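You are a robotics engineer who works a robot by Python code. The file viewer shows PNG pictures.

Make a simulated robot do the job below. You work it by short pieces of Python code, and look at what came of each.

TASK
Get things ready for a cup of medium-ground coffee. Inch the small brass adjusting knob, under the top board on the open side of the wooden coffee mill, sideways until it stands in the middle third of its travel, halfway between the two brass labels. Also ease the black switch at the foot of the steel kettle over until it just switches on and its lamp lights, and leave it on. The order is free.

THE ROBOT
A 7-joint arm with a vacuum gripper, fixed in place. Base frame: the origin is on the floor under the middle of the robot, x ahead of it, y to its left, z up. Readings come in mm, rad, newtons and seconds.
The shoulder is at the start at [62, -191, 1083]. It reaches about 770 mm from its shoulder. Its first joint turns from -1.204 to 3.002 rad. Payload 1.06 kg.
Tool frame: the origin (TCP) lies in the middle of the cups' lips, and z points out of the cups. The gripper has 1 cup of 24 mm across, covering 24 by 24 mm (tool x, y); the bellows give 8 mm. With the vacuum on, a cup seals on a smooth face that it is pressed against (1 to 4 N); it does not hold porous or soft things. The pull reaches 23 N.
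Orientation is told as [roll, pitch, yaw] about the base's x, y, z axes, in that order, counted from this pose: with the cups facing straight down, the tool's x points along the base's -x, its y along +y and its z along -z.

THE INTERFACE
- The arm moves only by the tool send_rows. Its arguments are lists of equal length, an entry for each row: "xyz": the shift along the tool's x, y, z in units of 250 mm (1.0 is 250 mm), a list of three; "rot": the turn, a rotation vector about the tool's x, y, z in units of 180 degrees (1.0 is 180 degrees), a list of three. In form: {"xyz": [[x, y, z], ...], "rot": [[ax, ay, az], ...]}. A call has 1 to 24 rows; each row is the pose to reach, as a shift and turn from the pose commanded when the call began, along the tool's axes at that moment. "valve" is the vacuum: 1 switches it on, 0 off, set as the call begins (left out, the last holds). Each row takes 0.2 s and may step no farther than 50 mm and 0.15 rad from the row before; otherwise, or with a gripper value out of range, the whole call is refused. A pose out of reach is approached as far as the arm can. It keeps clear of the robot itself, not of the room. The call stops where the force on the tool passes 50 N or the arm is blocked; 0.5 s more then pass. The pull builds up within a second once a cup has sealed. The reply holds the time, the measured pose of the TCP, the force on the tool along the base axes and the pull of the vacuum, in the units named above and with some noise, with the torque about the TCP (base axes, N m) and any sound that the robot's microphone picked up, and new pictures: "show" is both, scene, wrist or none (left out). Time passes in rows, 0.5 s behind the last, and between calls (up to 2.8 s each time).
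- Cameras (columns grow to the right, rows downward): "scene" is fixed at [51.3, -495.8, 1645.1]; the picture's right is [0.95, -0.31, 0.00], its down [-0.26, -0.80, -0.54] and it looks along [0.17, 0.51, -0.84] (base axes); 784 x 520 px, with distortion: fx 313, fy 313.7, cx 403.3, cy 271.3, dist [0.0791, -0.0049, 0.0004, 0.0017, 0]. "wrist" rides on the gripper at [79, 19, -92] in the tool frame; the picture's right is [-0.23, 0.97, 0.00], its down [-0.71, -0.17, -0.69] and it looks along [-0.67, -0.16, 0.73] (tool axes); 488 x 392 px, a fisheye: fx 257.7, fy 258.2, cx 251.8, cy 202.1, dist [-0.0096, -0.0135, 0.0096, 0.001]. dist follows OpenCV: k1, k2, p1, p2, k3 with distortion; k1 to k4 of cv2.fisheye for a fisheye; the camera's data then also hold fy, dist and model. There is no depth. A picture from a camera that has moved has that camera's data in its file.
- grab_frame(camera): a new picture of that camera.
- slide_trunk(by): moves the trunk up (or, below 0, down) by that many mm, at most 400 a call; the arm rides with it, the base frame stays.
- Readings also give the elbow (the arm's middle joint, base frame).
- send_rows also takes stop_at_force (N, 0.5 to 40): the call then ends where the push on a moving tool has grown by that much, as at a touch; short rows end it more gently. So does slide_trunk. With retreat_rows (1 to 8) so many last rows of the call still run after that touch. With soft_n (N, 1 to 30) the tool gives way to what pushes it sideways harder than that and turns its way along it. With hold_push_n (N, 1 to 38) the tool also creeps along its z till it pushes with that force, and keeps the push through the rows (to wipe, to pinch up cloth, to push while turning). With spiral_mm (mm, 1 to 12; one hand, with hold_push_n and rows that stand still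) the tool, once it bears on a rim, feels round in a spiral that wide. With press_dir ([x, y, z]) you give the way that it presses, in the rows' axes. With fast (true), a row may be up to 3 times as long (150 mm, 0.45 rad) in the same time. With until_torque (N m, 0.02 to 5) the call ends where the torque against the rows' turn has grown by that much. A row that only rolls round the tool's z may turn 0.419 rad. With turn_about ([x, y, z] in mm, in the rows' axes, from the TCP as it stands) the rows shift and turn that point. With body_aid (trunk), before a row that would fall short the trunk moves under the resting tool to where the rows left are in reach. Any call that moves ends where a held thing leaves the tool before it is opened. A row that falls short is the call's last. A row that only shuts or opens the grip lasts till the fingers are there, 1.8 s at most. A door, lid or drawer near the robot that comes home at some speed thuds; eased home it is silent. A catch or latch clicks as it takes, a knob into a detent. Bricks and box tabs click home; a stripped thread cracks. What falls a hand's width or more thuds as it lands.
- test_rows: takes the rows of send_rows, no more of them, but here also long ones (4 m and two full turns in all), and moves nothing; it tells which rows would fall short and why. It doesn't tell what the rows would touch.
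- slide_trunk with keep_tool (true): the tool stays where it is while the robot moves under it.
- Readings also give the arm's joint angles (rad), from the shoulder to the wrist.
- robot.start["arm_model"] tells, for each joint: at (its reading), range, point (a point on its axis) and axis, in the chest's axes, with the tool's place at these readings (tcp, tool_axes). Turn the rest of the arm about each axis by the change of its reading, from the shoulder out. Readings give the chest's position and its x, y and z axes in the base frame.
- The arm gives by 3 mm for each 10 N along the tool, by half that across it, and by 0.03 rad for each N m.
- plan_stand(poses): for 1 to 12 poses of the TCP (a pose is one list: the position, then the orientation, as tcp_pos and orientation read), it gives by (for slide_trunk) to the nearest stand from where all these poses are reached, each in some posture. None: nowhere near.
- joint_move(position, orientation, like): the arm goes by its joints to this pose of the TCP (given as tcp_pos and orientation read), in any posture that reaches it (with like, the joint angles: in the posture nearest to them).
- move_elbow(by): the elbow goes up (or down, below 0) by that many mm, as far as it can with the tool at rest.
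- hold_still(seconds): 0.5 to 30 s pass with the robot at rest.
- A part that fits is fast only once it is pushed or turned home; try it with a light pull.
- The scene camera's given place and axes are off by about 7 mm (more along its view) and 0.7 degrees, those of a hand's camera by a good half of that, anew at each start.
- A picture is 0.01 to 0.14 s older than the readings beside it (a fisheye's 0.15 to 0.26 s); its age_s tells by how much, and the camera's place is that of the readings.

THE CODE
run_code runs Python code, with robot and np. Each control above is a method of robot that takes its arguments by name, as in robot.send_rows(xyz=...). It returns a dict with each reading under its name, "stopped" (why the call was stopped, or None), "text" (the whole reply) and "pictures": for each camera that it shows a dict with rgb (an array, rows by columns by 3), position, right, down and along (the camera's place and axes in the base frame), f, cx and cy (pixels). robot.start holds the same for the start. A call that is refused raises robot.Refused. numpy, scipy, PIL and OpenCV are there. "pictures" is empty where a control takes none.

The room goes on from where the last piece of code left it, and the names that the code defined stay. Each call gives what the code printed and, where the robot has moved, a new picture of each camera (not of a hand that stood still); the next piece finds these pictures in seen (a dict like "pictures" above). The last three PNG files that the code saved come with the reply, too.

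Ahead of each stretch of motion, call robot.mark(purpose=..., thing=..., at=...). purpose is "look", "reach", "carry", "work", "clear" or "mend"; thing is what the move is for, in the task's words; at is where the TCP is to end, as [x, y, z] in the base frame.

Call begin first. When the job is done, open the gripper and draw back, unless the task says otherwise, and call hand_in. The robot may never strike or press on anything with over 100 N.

Request:
begin()

```text
The code runs in /workdir/runs/start0.
time_s: 0.0
tcp_pos: [296.2, -84.7, 1194.5]
orientation: [0.0, 0.001, 0.0]
contact_force: [-0.1, 0.2, -0.5]
moment: [0.0, -0.02, 0.03]
pull: 0.0
joint angles: [2.663, 0.571, -1.337, 1.703, -0.922, 2.011, -1.796]
elbow: [279.0, -328.6, 1245.2]
trunk travel left (down, up): [-378.0, 115.0]
chest position: [43.6, -0.2, 1092.4]
chest axes: [[0.8885, 0.0004, -0.4589], [-0.0004, 1.0, 0.0], [0.4589, 0.0002, 0.8885]]
at 0 s; pictures: scene, wrist
```

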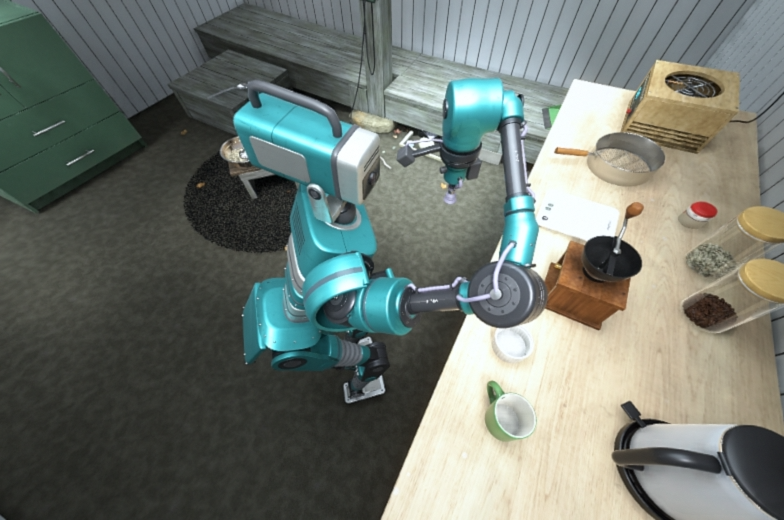

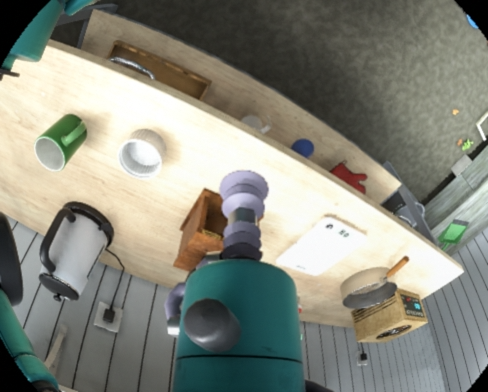

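```python
import cv2, json
from PIL import Image
S=robot.start
print({k:v for k,v in S.items() if k not in('pictures','text')})
for c,p in S['pictures'].items():
    print(c,{k:v for k,v in p.items() if k!='rgb'})
def crop(p,box,s,name):
    im=Image.fromarray(p['rgb']).crop(box); im=im.resize((im.width*s,im.height*s),Image.BICUBIC); im.save(name)
sc=S['pictures']['scene']; wr=S['pictures']['wrist']
crop(sc,(520,185,680,345),6,'a.png')
crop(sc,(590,380,784,520),5,'b.png')
crop(wr,(0,100,300,330),4,'c.png')
```

```text
{'stopped': None, 'time_s': 0.0, 'tcp_pos': [296.2, -84.7, 1194.5], 'orientation': [0.0, 0.001, 0.0], 'contact_force': [-0.1, 0.2, -0.5], 'moment': [0.0, -0.02, 0.03], 'pull': 0.0, 'joint angles': [2.663, 0.571, -1.337, 1.703, -0.922, 2.011, -1.796], 'elbow': [279.0, -328.6, 1245.2], 'trunk travel left (down, up)': [-378.0, 115.0], 'chest position': [43.6, -0.2, 1092.4], 'chest axes': [[0.8885, 0.0004, -0.4589], [-0.0004, 1.0, 0.0], [0.4589, 0.0002, 0.8885]], 'arm_model': {'at': [2.66407, 0.5716, -1.3364, 1.70309, -0.92153, 2.00992, -1.79612], 'range': [[-1.15192, 2.96706], [-0.40143, 2.56563], [-2.56563, 2.56563], [0.03491, 2.51327], [-2.86234, 2.86234], [-2.00713, 2.00713], [-3.00197, 3.00197]], 'point': [[20.0, -124.4, 0.0], [20.0, -191.4, 0.0], [55.0, -240.4, 67.6], [137.6, -331.1, 241.8], [147.3, -264.8, 307.1], [92.9, -84.5, 369.6], [118.1, -84.5, 320.8]], 'axis': [[0.0, -1.0, 0.0], [0.8881, 0.0, -0.4596], [0.3865, -0.5409, 0.747], [-0.9216, -0.1954, 0.3354], [-0.0158, 0.8823, 0.4704], [-0.8661, 0.223, -0.4474], [0.4589, 0.0001, -0.8885]], 'slides': [False, False, False, False, False, False, False], 'tcp': [176.9, -84.5, 207.1], 'tool_axes': [[-0.8885, -0.0004, -0.4589], [-0.0004, 1.0, -0.0001], [0.4589, 0.0001, -0.8885]]}}
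scene {'position': array([  51.3, -495.8, 1645.1]), 'right': array([ 0.9512, -0.3085,  0.    ]), 'down': array([-0.2596, -0.8006, -0.5401]), 'along': array([ 0.1666,  0.5137, -0.8416]), 'f': 313.0, 'cx': 403.3, 'cy': 271.3, 'fy': 313.7, 'dist': array([ 0.0791, -0.0049,  0.0004,  0.0017,  0.    ]), 'model': 'radial', 'age_s': 0.036}
wrist {'position': array([ 218. ,  -66.4, 1287.2]), 'right': array([ 2.340e-01,  9.722e-01, -3.000e-04]), 'down': array([ 0.7088, -0.1703,  0.6845]), 'along': array([ 0.6654, -0.1604, -0.729 ]), 'f': 257.7, 'cx': 251.8, 'cy': 202.1, 'fy': 258.2, 'dist': array([-0.0096, -0.0135,  0.0096,  0.001 ]), 'model': 'fisheye', 'age_s': 0.205}
at 0 s; pictures: a.png, b.png, c.png
```

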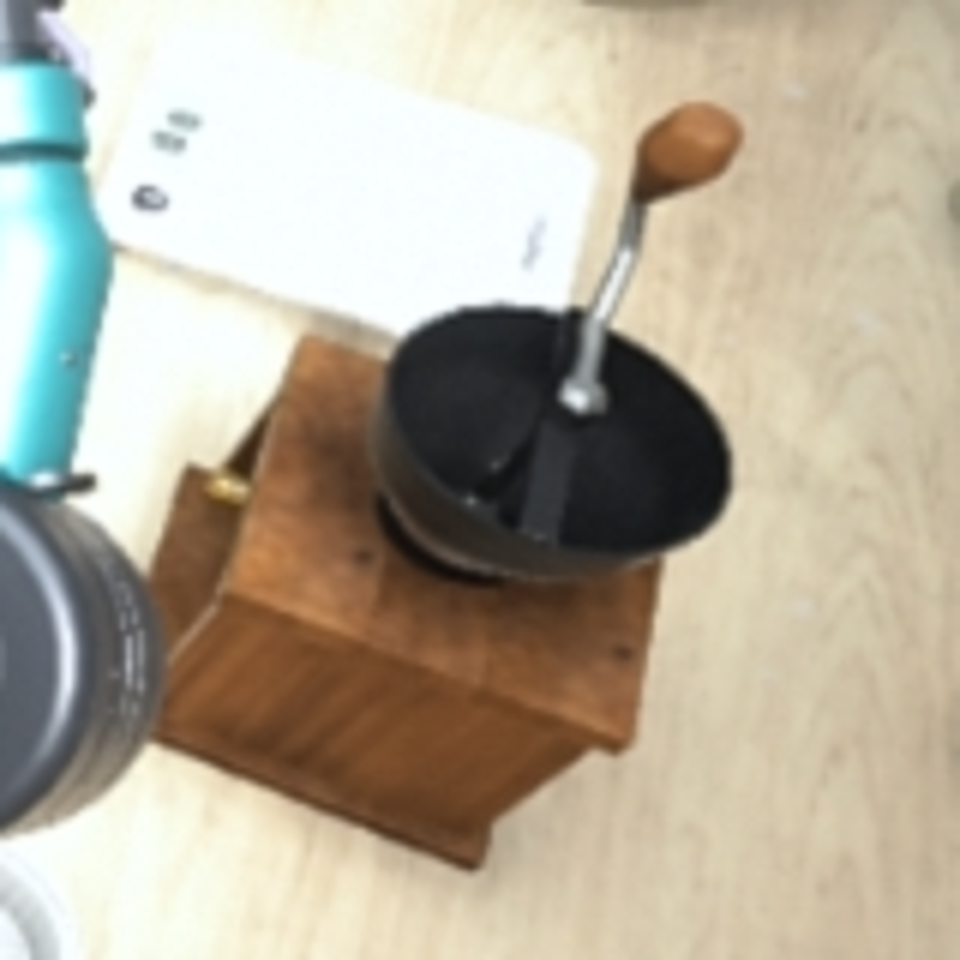

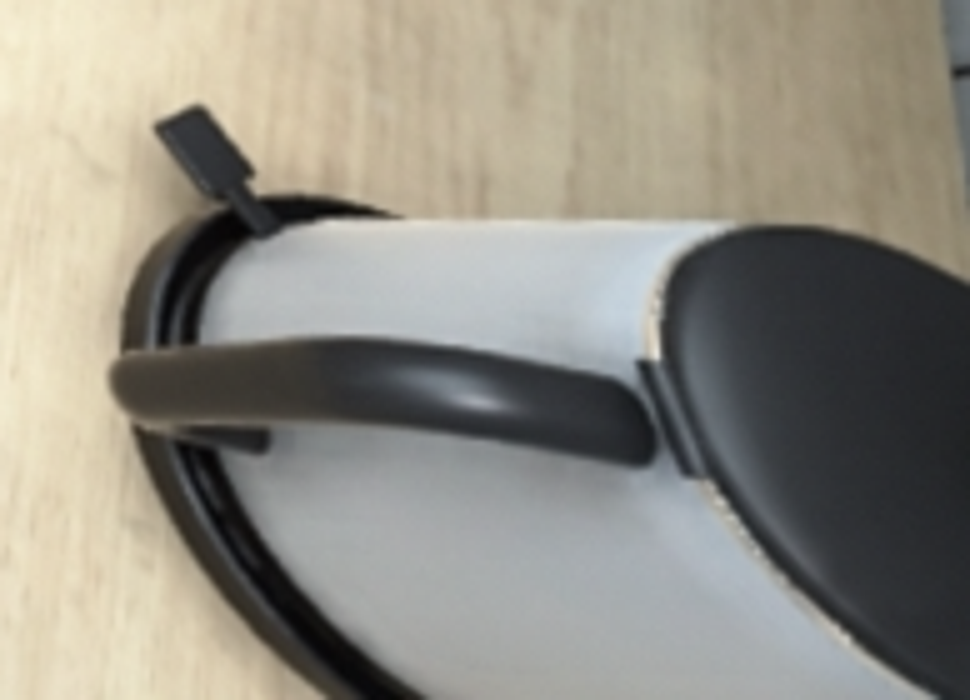

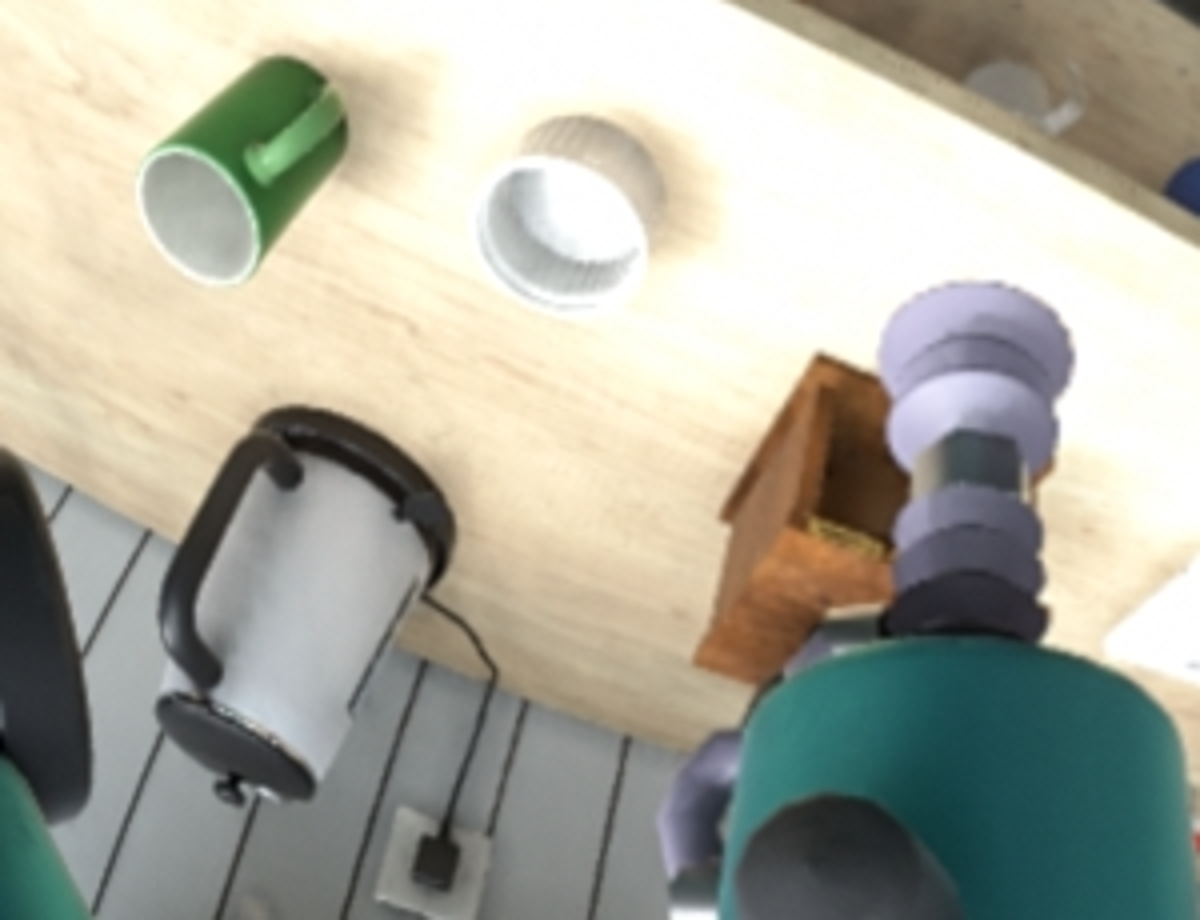

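```python
from scipy.spatial.transform import Rotation as Rot
from PIL import ImageDraw
np.set_printoptions(precision=3,suppress=True,linewidth=150)
def KK(p): return np.array([[p['f'],0,p['cx']],[0,p['fy'],p['cy']],[0,0,1.]])
def RR(p): return np.array([p['right'],p['down'],p['along']]).T
def ray(p,u,v):
    pt=np.array([[[u,v]]],float)
    if p['model']=='fisheye': n=cv2.fisheye.undistortPoints(pt,KK(p),np.array(p['dist'],float))
    else: n=cv2.undistortPointsIter(pt,KK(p),np.array(p['dist'],float),None,None,(3,100,1e-9))
    d=RR(p)@np.array([*n[0,0],1.]); return np.array(p['position'],float),d/np.linalg.norm(d)
def proj(p,X):
    X=np.atleast_2d(np.array(X,float)); c=(X-p['position'])@RR(p)
    if p['model']=='fisheye':
        r=np.hypot(c[:,0],c[:,1]); th=np.arctan2(r,c[:,2]); k=p['dist']
        td=th*(1+k[0]*th**2+k[1]*th**4+k[2]*th**6+k[3]*th**8)
        return np.c_[p['f']*td*c[:,0]/r+p['cx'],p['fy']*td*c[:,1]/r+p['cy']]
    return cv2.projectPoints(c,np.zeros(3),np.zeros(3),KK(p),np.array(p['dist'],float))[0][:,0]
def tri(obs):
    A=np.zeros((3,3));b=np.zeros(3);rs=[ray(*o) for o in obs]
    for o,d in rs:
        M=np.eye(3)-np.outer(d,d);A+=M;b+=M@o
    X=np.linalg.solve(A,b)
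    return X,[round(float(np.linalg.norm(np.cross(X-o,d))),1) for o,d in rs]
def onz(p,u,v,z):
    o,d=ray(p,u,v); return o+d*(z-o[2])/d[2]
def avg(cam,n=8):
    fs=[robot.grab_frame(camera=cam) for i in range(n)]
    ps=[f['pictures'][cam] for f in fs]
    p=dict(ps[-1]); p['rgb']=np.mean([q['rgb'].astype(float) for q in ps],0).round().astype(np.uint8); return p
def gcrop(p,box,s,name,step=10,gamma=1.0,pts=None):
    a=(255*(p['rgb']/255.)**gamma).astype(np.uint8)
    im=Image.fromarray(a).crop(box); im=im.resize((im.width*s,im.height*s),Image.BICUBIC)
    d=ImageDraw.Draw(im)
    for u in range(-(-box[0]//step)*step,box[2],step):
        x=(u-box[0]+.5)*s; d.line([x,0,x,8],fill='red'); d.text((x+2,8),str(u),fill='red')
        for v in range(-(-box[1]//step)*step,box[3],step):
            y=(v-box[1]+.5)*s; d.ellipse([x-1,y-1,x+1,y+1],fill='red')
    for v in range(-(-box[1]//step)*step,box[3],step):
        y=(v-box[1]+.5)*s; d.line([0,y,8,y],fill='red'); d.text((10,y-5),str(v),fill='red')
    if pts is not None:
        for u,v in pts:
            x=(u-box[0]+.5)*s;y=(v-box[1]+.5)*s; d.ellipse([x-3,y-3,x+3,y+3],outline='lime')
    im.save(name)
r=robot.grab_frame(camera='scene'); print(r.keys(), r['text'])
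sc0=avg('scene'); wr0=avg('wrist')
gcrop(sc0,(535,225,655,340),9,'a.png',gamma=.8)
gcrop(wr0,(160,170,280,285),9,'b.png',gamma=.8)
gcrop(wr0,(25,190,145,305),9,'c.png',gamma=.6)
```

```text
dict_keys(['stopped', 'text', 'taken', 'pictures']) taken
at 0 s; pictures: a.png, b.png, c.png
```

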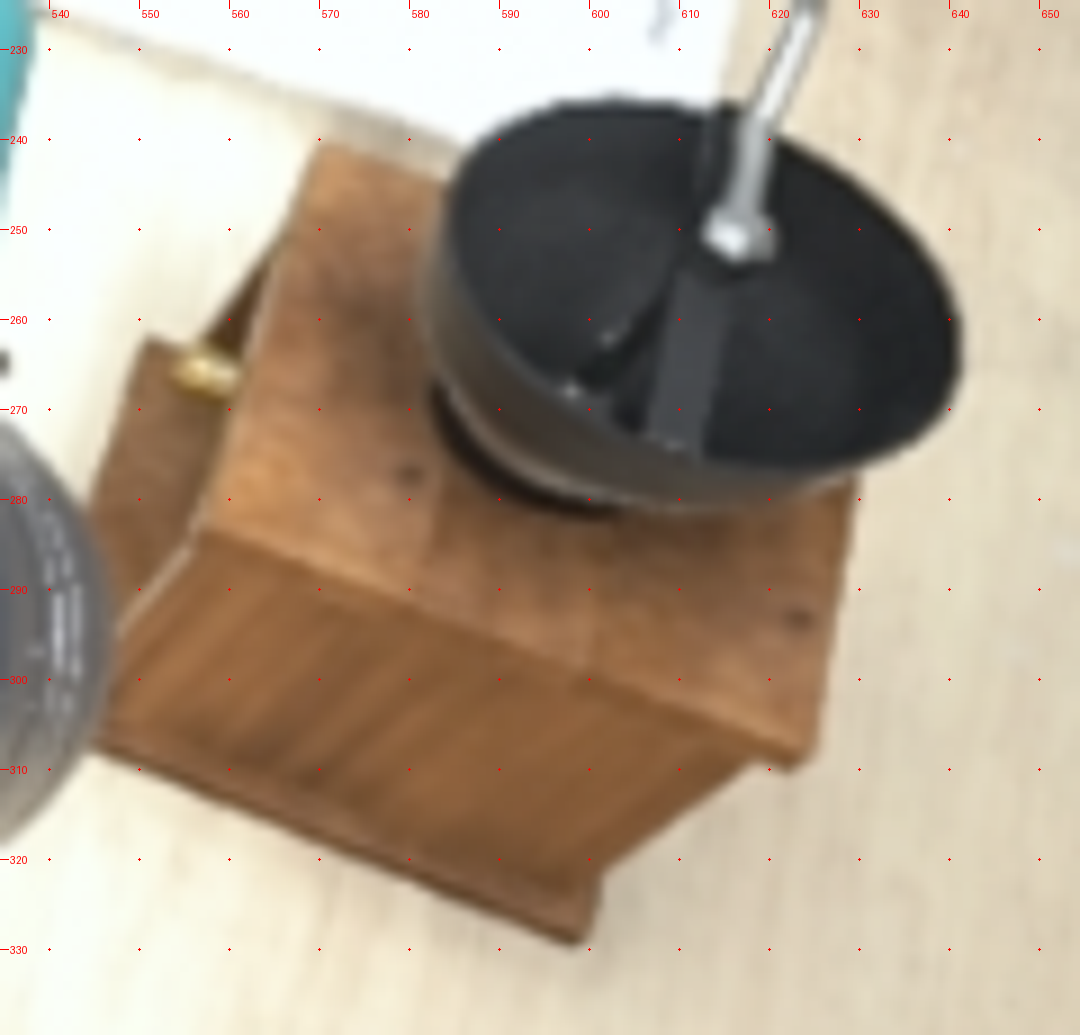

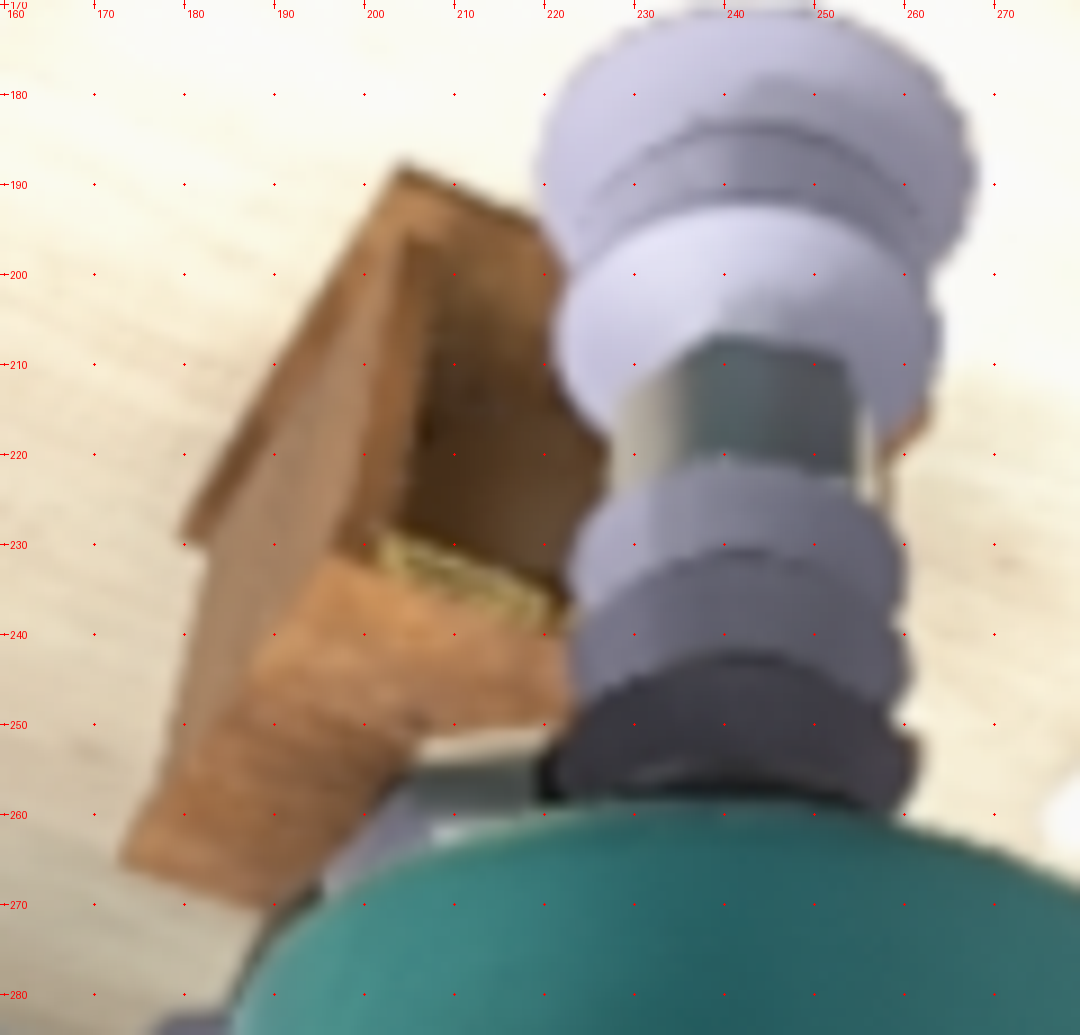

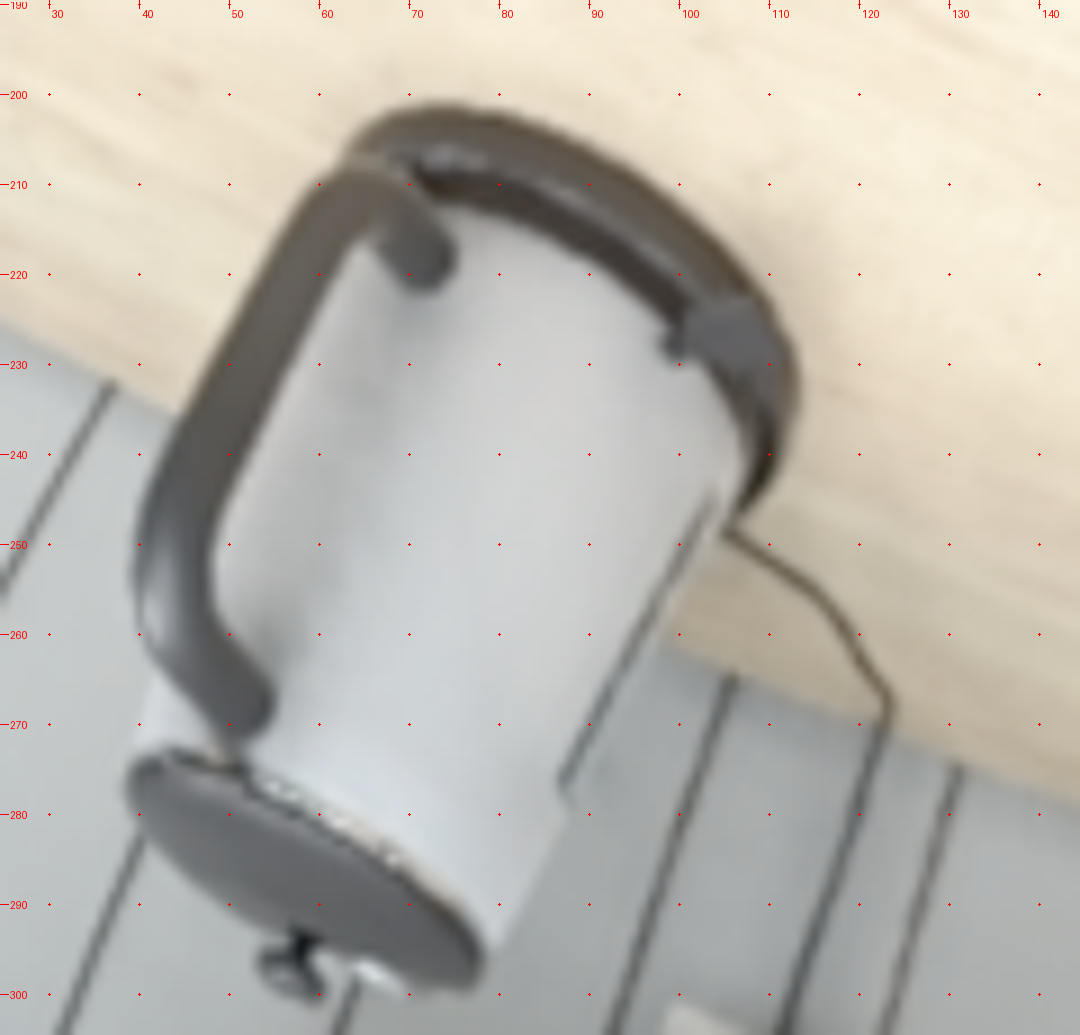

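```python
P={'top near right':((557,282.5),(195.5,232.5)),'top far right':((625.3,307.7),(172.5,265.5)),'base far right':((599.8,328.5),(179.5,229.5)),
'base near left':((550.5,262),(263,216)),'switch':((631,410),(106,226.5)),'switch root':((643,426),(99.5,228)),'ramekin':((514,343),(140.7,158.3)),'mug':((514.5,416),(50,153.5)),
'handle top root':((719,463),(52,269)),'pan handle':((556.5,150.5),(407.5,258)),'counter corner':((575,79.5),(464,271))}
for k,(a,b) in P.items(): print(k,*tri([(sc0,*a),(wr0,*b)]))
gcrop(sc0,(605,390,675,460),14,'a.png',gamma=.6,step=5)
gcrop(sc0,(380,60,784,520),3,'b.png',step=20)
gcrop(wr0,(0,0,488,392),3,'c.png',step=20)
```

```text
top near right [ 517.52  -240.942 1002.446] [5.7, 5.7]
top far right [ 620.978 -340.285  996.271] [3.2, 3.2]
base far right [ 620.091 -344.698  890.638] [5.4, 5.4]
base near left [ 608.219 -137.984  902.554] [4.7, 4.7]
switch [ 546.599 -519.222  914.458] [5.8, 5.8]
switch root [ 551.46  -550.137  909.857] [6.1, 6.1]
ramekin [ 396.684 -321.881  909.233] [8.8, 8.8]
mug [ 299.146 -466.292  962.556] [8.9, 8.9]
handle top root [ 511.276 -606.86  1066.221] [3.7, 3.7]
pan handle [824.07  224.527 954.331] [0.1, 0.1]
counter corner [1221.207  678.679  888.082] [2.5, 2.5]
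at 0 s; pictures: a.png, b.png, c.png
```

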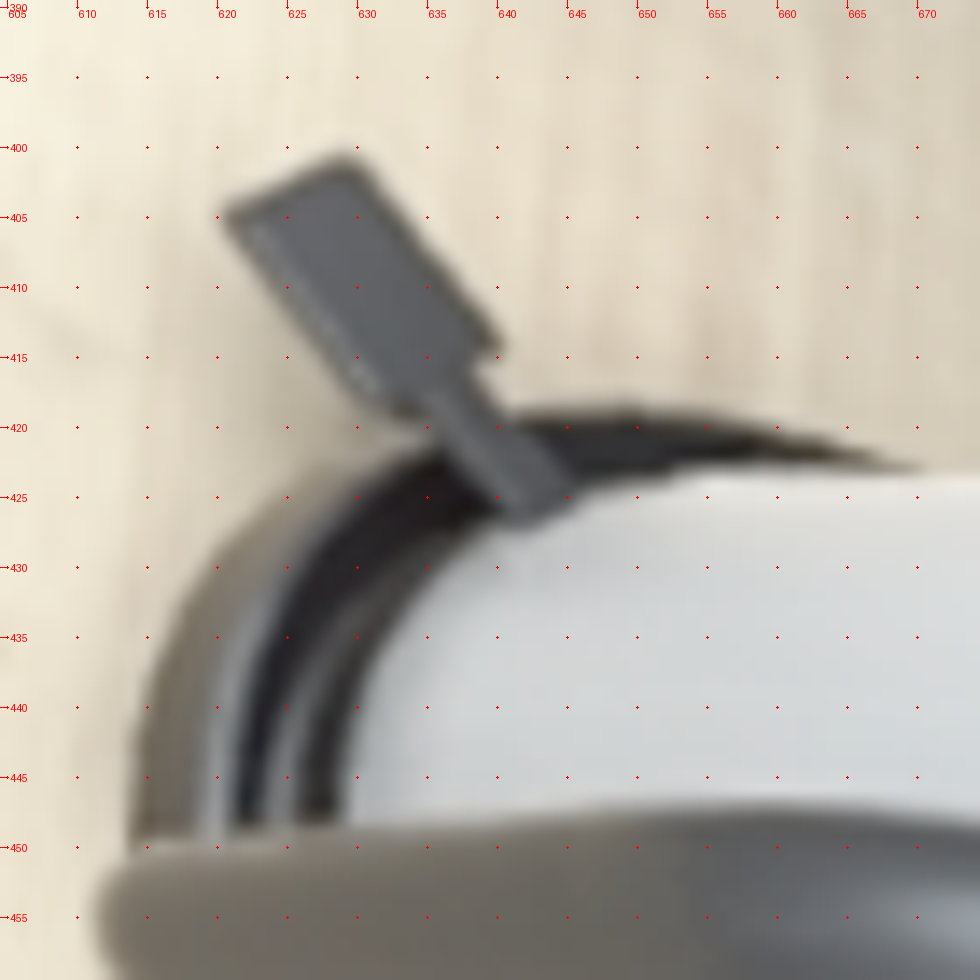

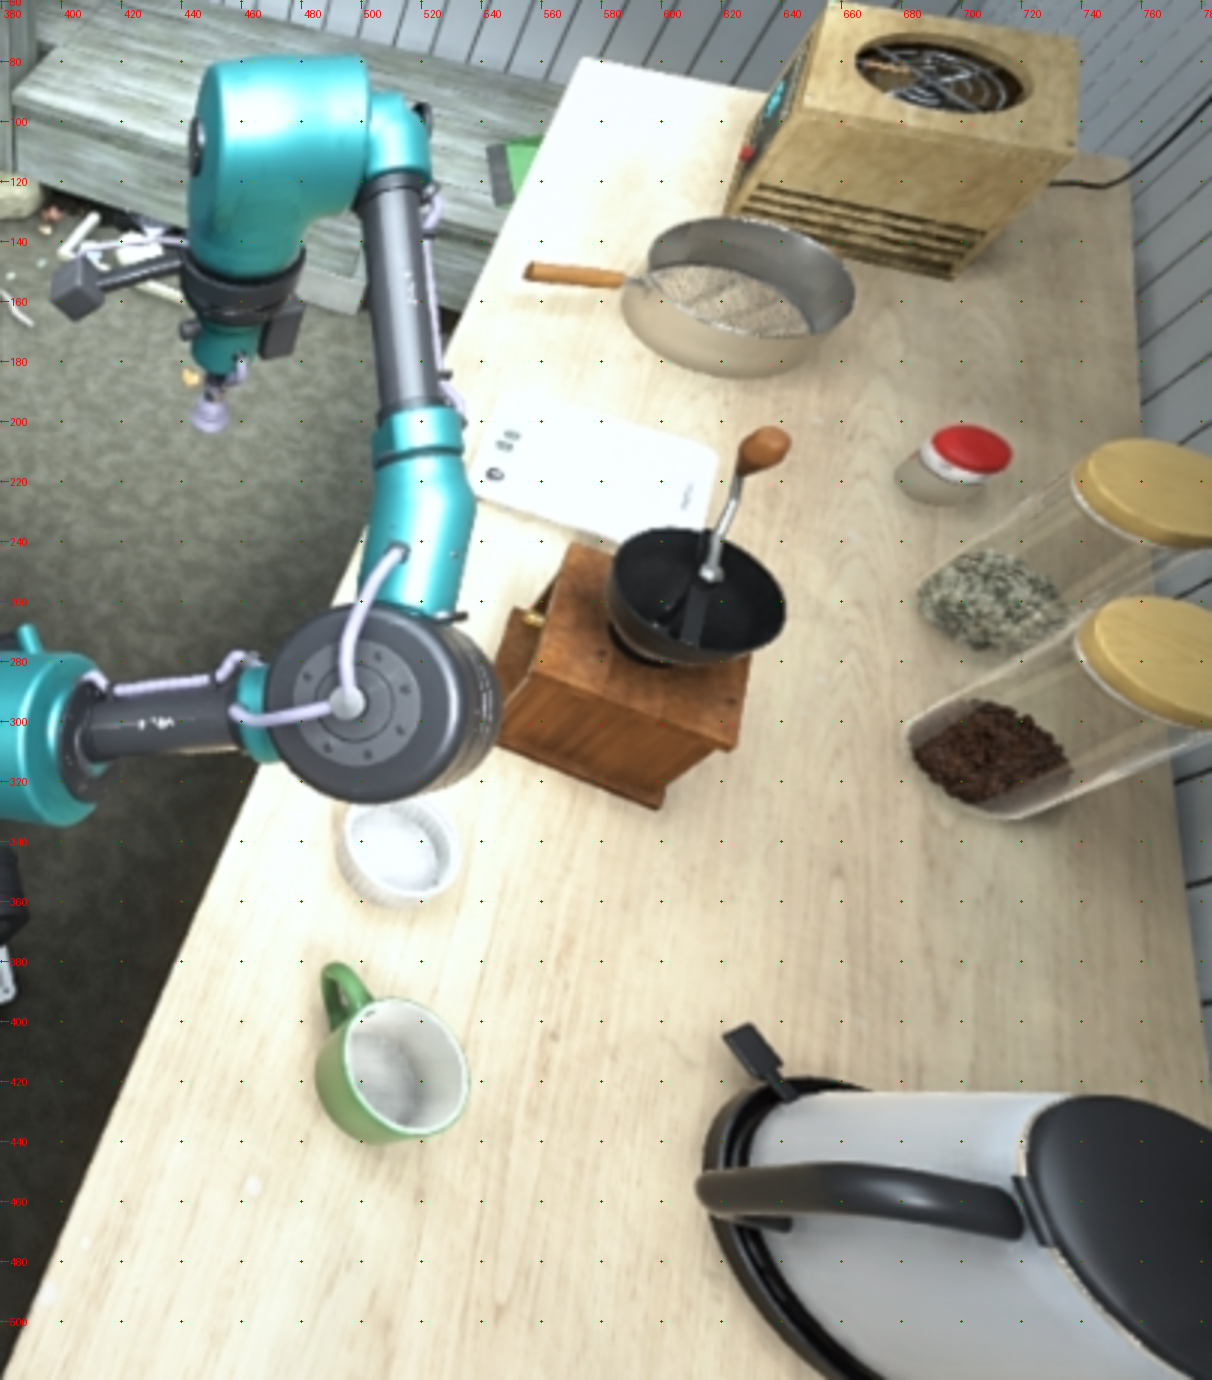

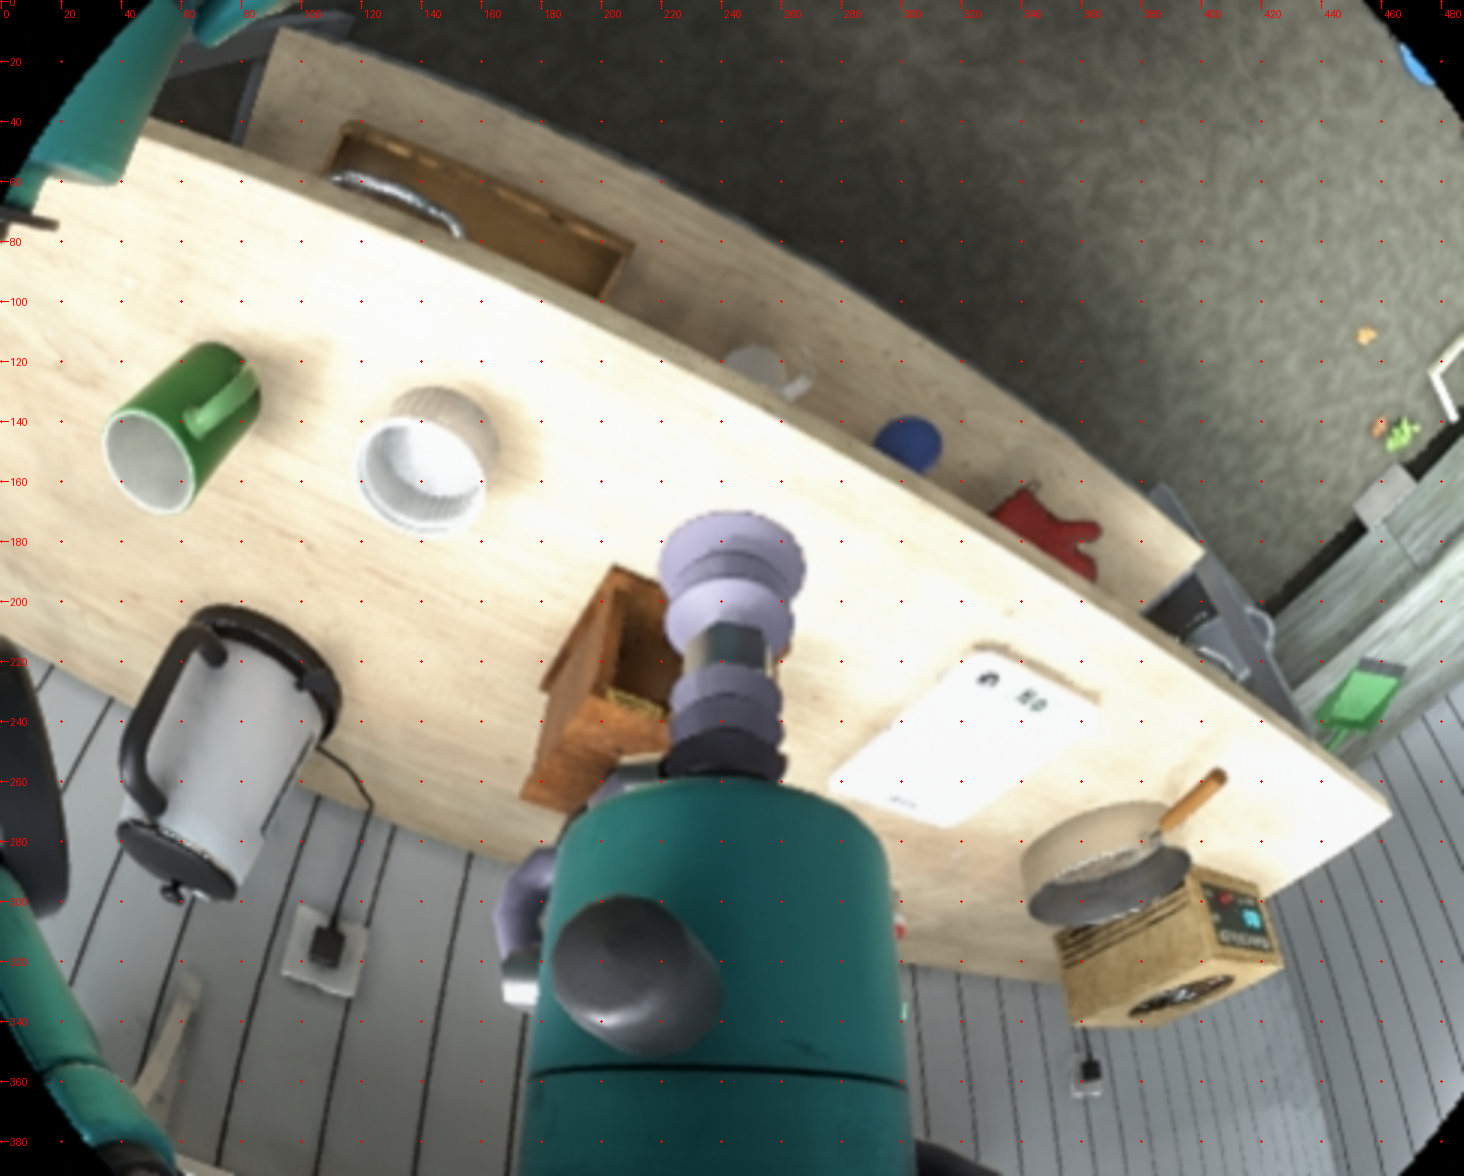

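```python
R0=np.diag([-1.,1,-1]); ez=np.array([0,0,1.])
def o2R(o): return Rot.from_euler('xyz',o).as_matrix()@R0
def R2o(R): return Rot.from_matrix(R@R0).as_euler('xyz')
A=onz(sc0,557,282.5,1000);B=onz(sc0,569.5,240.3,1000);C=onz(sc0,625.3,307.7,1000)
print(A,B,C,np.linalg.norm(B-A),np.linalg.norm(C-A),(B-A)@(C-A)/np.linalg.norm(B-A)/np.linalg.norm(C-A))
t=(B-A)/np.linalg.norm(B-A); n=np.cross(ez,t); M=(A+B)/2; print(t,n,M)
for z in (990,980,970,960): 
    k=onz(sc0,556.5,265.7,z); print(z,k,(k-M)@t,(k-M)@n, proj(wr0,k))
for z in (1060,1080,1100,1120): print(z,'axis',onz(sc0,616,251,z),'crank knob',onz(sc0,635,209,z))
print('centre',(B+C)/2)
print('tcp in scene',proj(sc0,S['tcp_pos']),'in wrist',proj(wr0,S['tcp_pos']))
def toolR(out,a,roll=0):
    z=-out*np.sin(a)-ez*np.cos(a); x=out*np.cos(a)-ez*np.sin(a); R=np.c_[x,np.cross(z,x),z]
    return R@Rot.from_rotvec([0,0,roll]).as_matrix()
cmd=[np.array(S['tcp_pos']),o2R(S['orientation'])]
def rows_of(poses):
    p0,Rc=cmd
    return dict(xyz=[(Rc.T@(p-p0)/250).tolist() for p,R in poses],rot=[(Rot.from_matrix(Rc.T@R).as_rotvec()/np.pi).tolist() for p,R in poses])
def path(p1,R1,N,ctrl=(),ease=True):
    p0,Rc=cmd; rv=Rot.from_matrix(Rc.T@R1).as_rotvec(); out=[]
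    for i in range(1,N+1):
        s=i/N
        if ease: s=s*s*(3-2*s)
        Q=[p0]+[np.array(c,float) for c in ctrl]+[np.array(p1,float)]
        while len(Q)>1: Q=[(1-s)*a+s*b for a,b in zip(Q,Q[1:])]
        out.append((Q[0],Rc@Rot.from_rotvec(rv*s).as_matrix()))
    return out
Rm=toolR(n,np.radians(38),-np.arctan2(19,79))
k0=M+n*15-ez*25
p1=k0-Rm[:,2]*85
print(p1,R2o(Rm),'cam',p1+Rm@[79,19,-92])
print(robot.test_rows(**rows_of(path(p1,Rm,14)+[(k0+t*35,Rm),(k0-t*35,Rm)]))['text'])
```

```text
[ 512.515 -242.909 1000.   ] [ 610.959 -143.445 1000.   ] [ 613.706 -342.649 1000.   ] 139.94459174260993 142.08409071038565 0.002068429204259112
[0.703 0.711 0.   ] [-0.711  0.703  0.   ] [ 561.737 -193.177 1000.   ]
990 [ 545.272 -196.779  990.   ] -14.142292572448788 9.168309865294468 [[223.69  230.634]]
980 [ 552.813 -192.214  980.   ] -5.593776935703781 7.019959966613642 [[227.744 228.721]]
970 [ 560.353 -187.65   970.   ] 2.954738701041265 4.871610067932695 [[231.617 226.891]]
960 [ 567.893 -183.085  960.   ] 11.50325433778627 2.723260169251867 [[235.321 225.138]]
1060 axis [ 635.405 -233.847 1060.   ] crank knob [ 756.295 -141.225 1060.   ]
1080 axis [ 615.439 -242.801 1080.   ] crank knob [ 732.197 -153.346 1080.   ]
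1100 axis [ 595.473 -251.755 1100.   ] crank knob [ 708.099 -165.466 1100.   ]
1120 axis [ 575.507 -260.709 1120.   ] crank knob [ 684.001 -177.586 1120.   ]
centre [ 612.333 -243.047 1000.   ]
tcp in scene [[456.338 196.574]] in wrist [[252.925 191.764]]
[ 513.882 -145.812 1041.981] [-0.181 -0.642 -0.484] cam [ 428.118  -60.927 1064.454]
every row is in reach
at 0 s; pictures: scene, wrist
```

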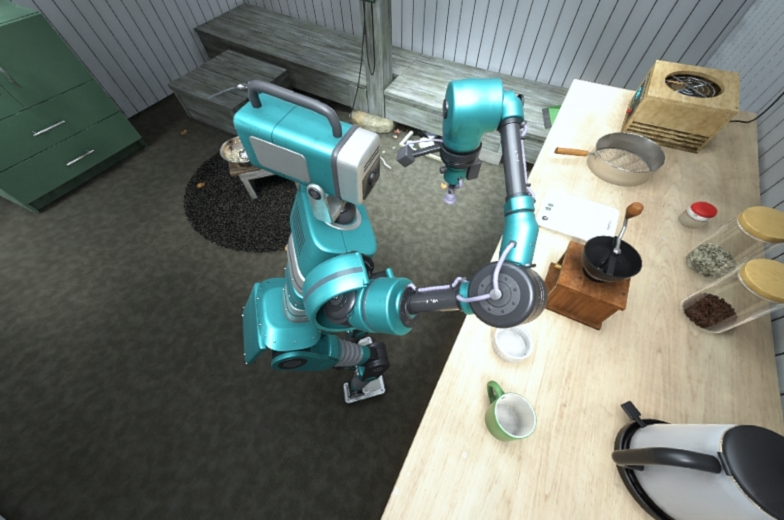

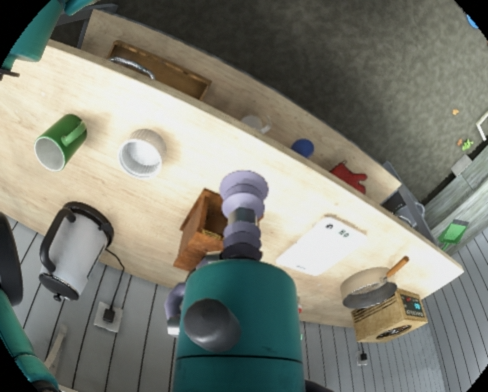

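```python
log=[]
def go(poses,**kw):
    r=robot.send_rows(**rows_of(poses),**kw)
    if r['stopped'] is None: cmd[0],cmd[1]=poses[-1][0].copy(),poses[-1][1].copy()
    else: cmd[0],cmd[1]=np.array(r['tcp_pos']),o2R(r['orientation'])
    log.append(r); print(r['text']); return r
views=[dict(r=S,sc=sc0,wr=wr0)]
def snap(r,n=8):
    v=dict(r=r,sc=avg('scene',n),wr=avg('wrist',n)); views.append(v); return v
Rm=toolR(n,np.radians(40),-np.arctan2(19,79))
k0=M+n*12-ez*25+t*10
p1=k0-Rm[:,2]*80
robot.mark(purpose='reach',thing='brass adjusting knob of the coffee mill',at=p1.tolist())
r=go(path(p1,Rm,14))
v1=snap(r)
gcrop(v1['wr'],(110,30,390,260),4,'a.png',step=20,gamma=.8)
gcrop(v1['sc'],(470,100,700,340),4,'b.png',step=20,gamma=.8)
```

```text
time_s: 3.3
tcp_pos: [524.1, -140.4, 1038.7]
orientation: [-0.194, -0.67, -0.473]
contact_force: [-1.3, 0.3, 0.8]
moment: [0.0, -0.01, 0.03]
pull: 0.1
joint angles: [2.524, 0.485, -1.81, 1.564, -1.836, 1.719, -1.627]
elbow: [315.8, -308.3, 1201.9]
joints allow a turn about the tool's z of: [4.712, -1.396]
trunk travel left (down, up): [-378.0, 115.0]
chest position: [44.7, 0.9, 1091.2]
chest axes: [[0.8877, 0.0, -0.4604], [0.0, 1.0, 0.0], [0.4604, 0.0, 0.8877]]
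at 3 s; pictures: scene, wrist, a.png, b.png
```

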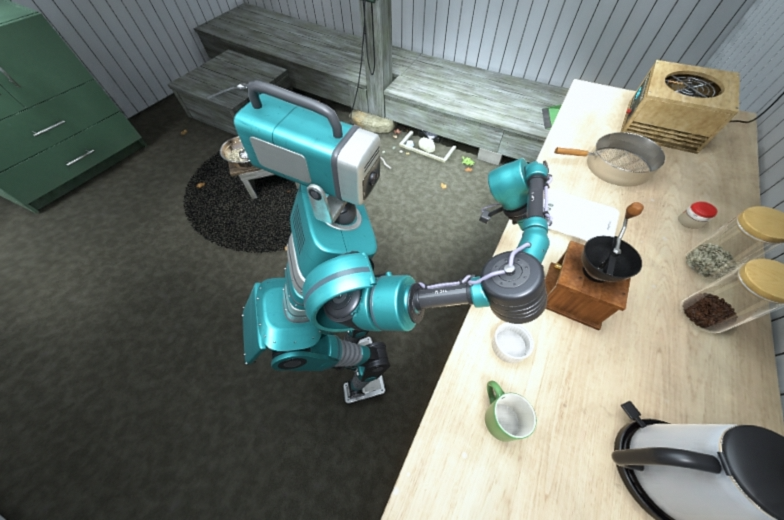

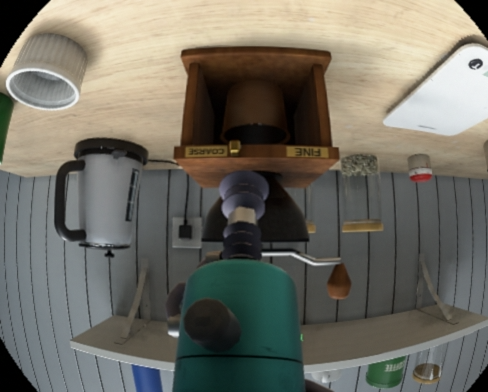

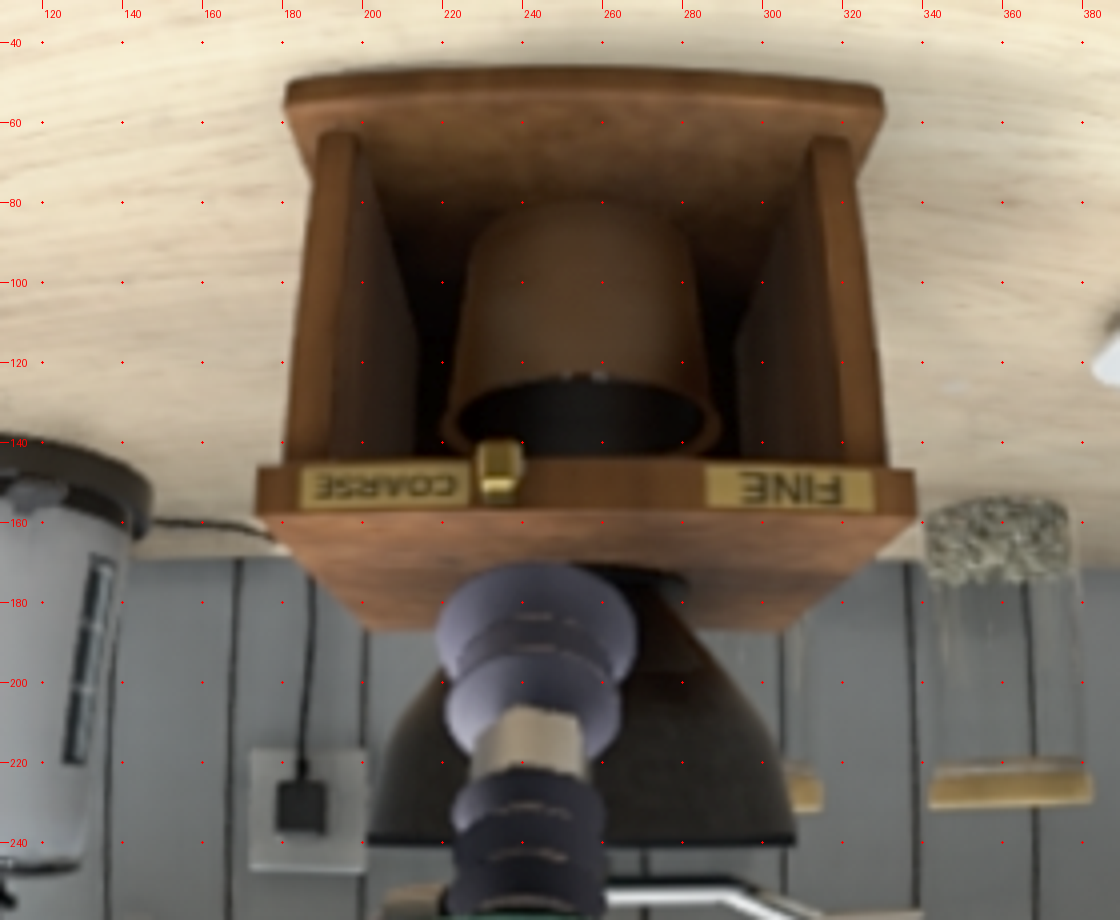

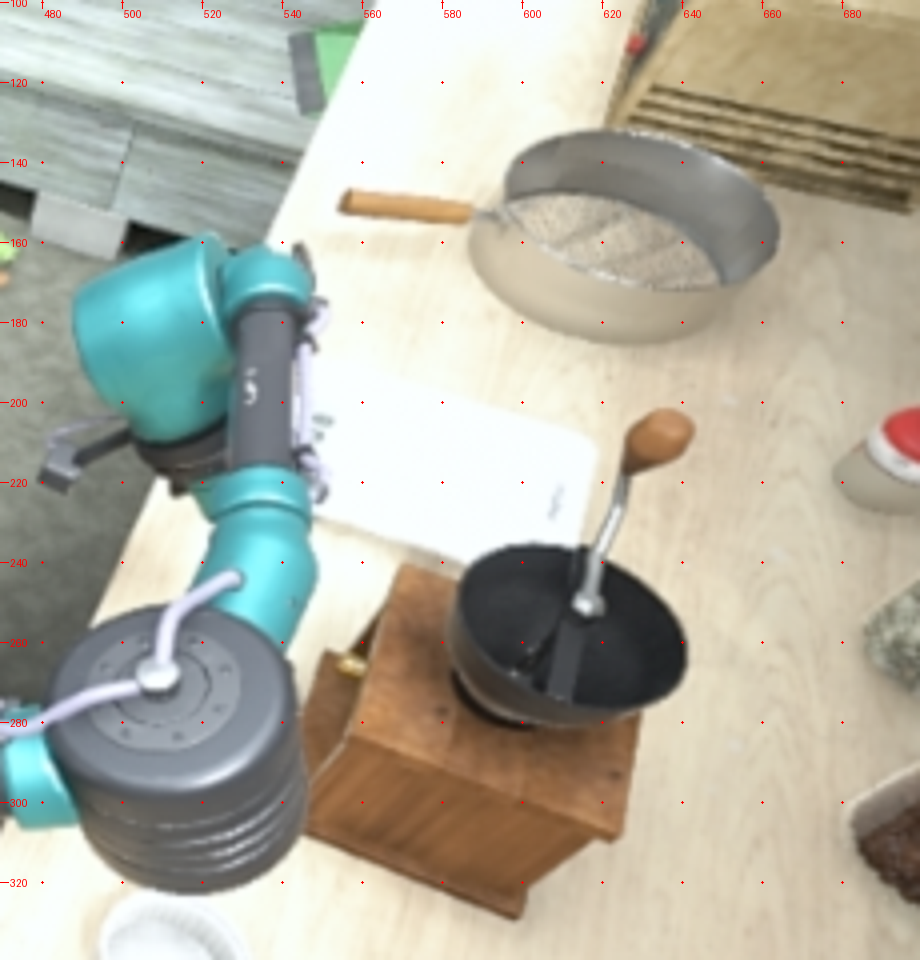

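```python
w1=v1['wr']
gcrop(w1,(165,125,265,195),12,'a.png',step=5,gamma=.6)
gcrop(w1,(255,125,355,195),12,'b.png',step=5,gamma=.6)
gcrop(w1,(45,125,205,265),8,'c.png',step=10,gamma=.55)
```

```text
at 3 s; pictures: a.png, b.png, c.png
```

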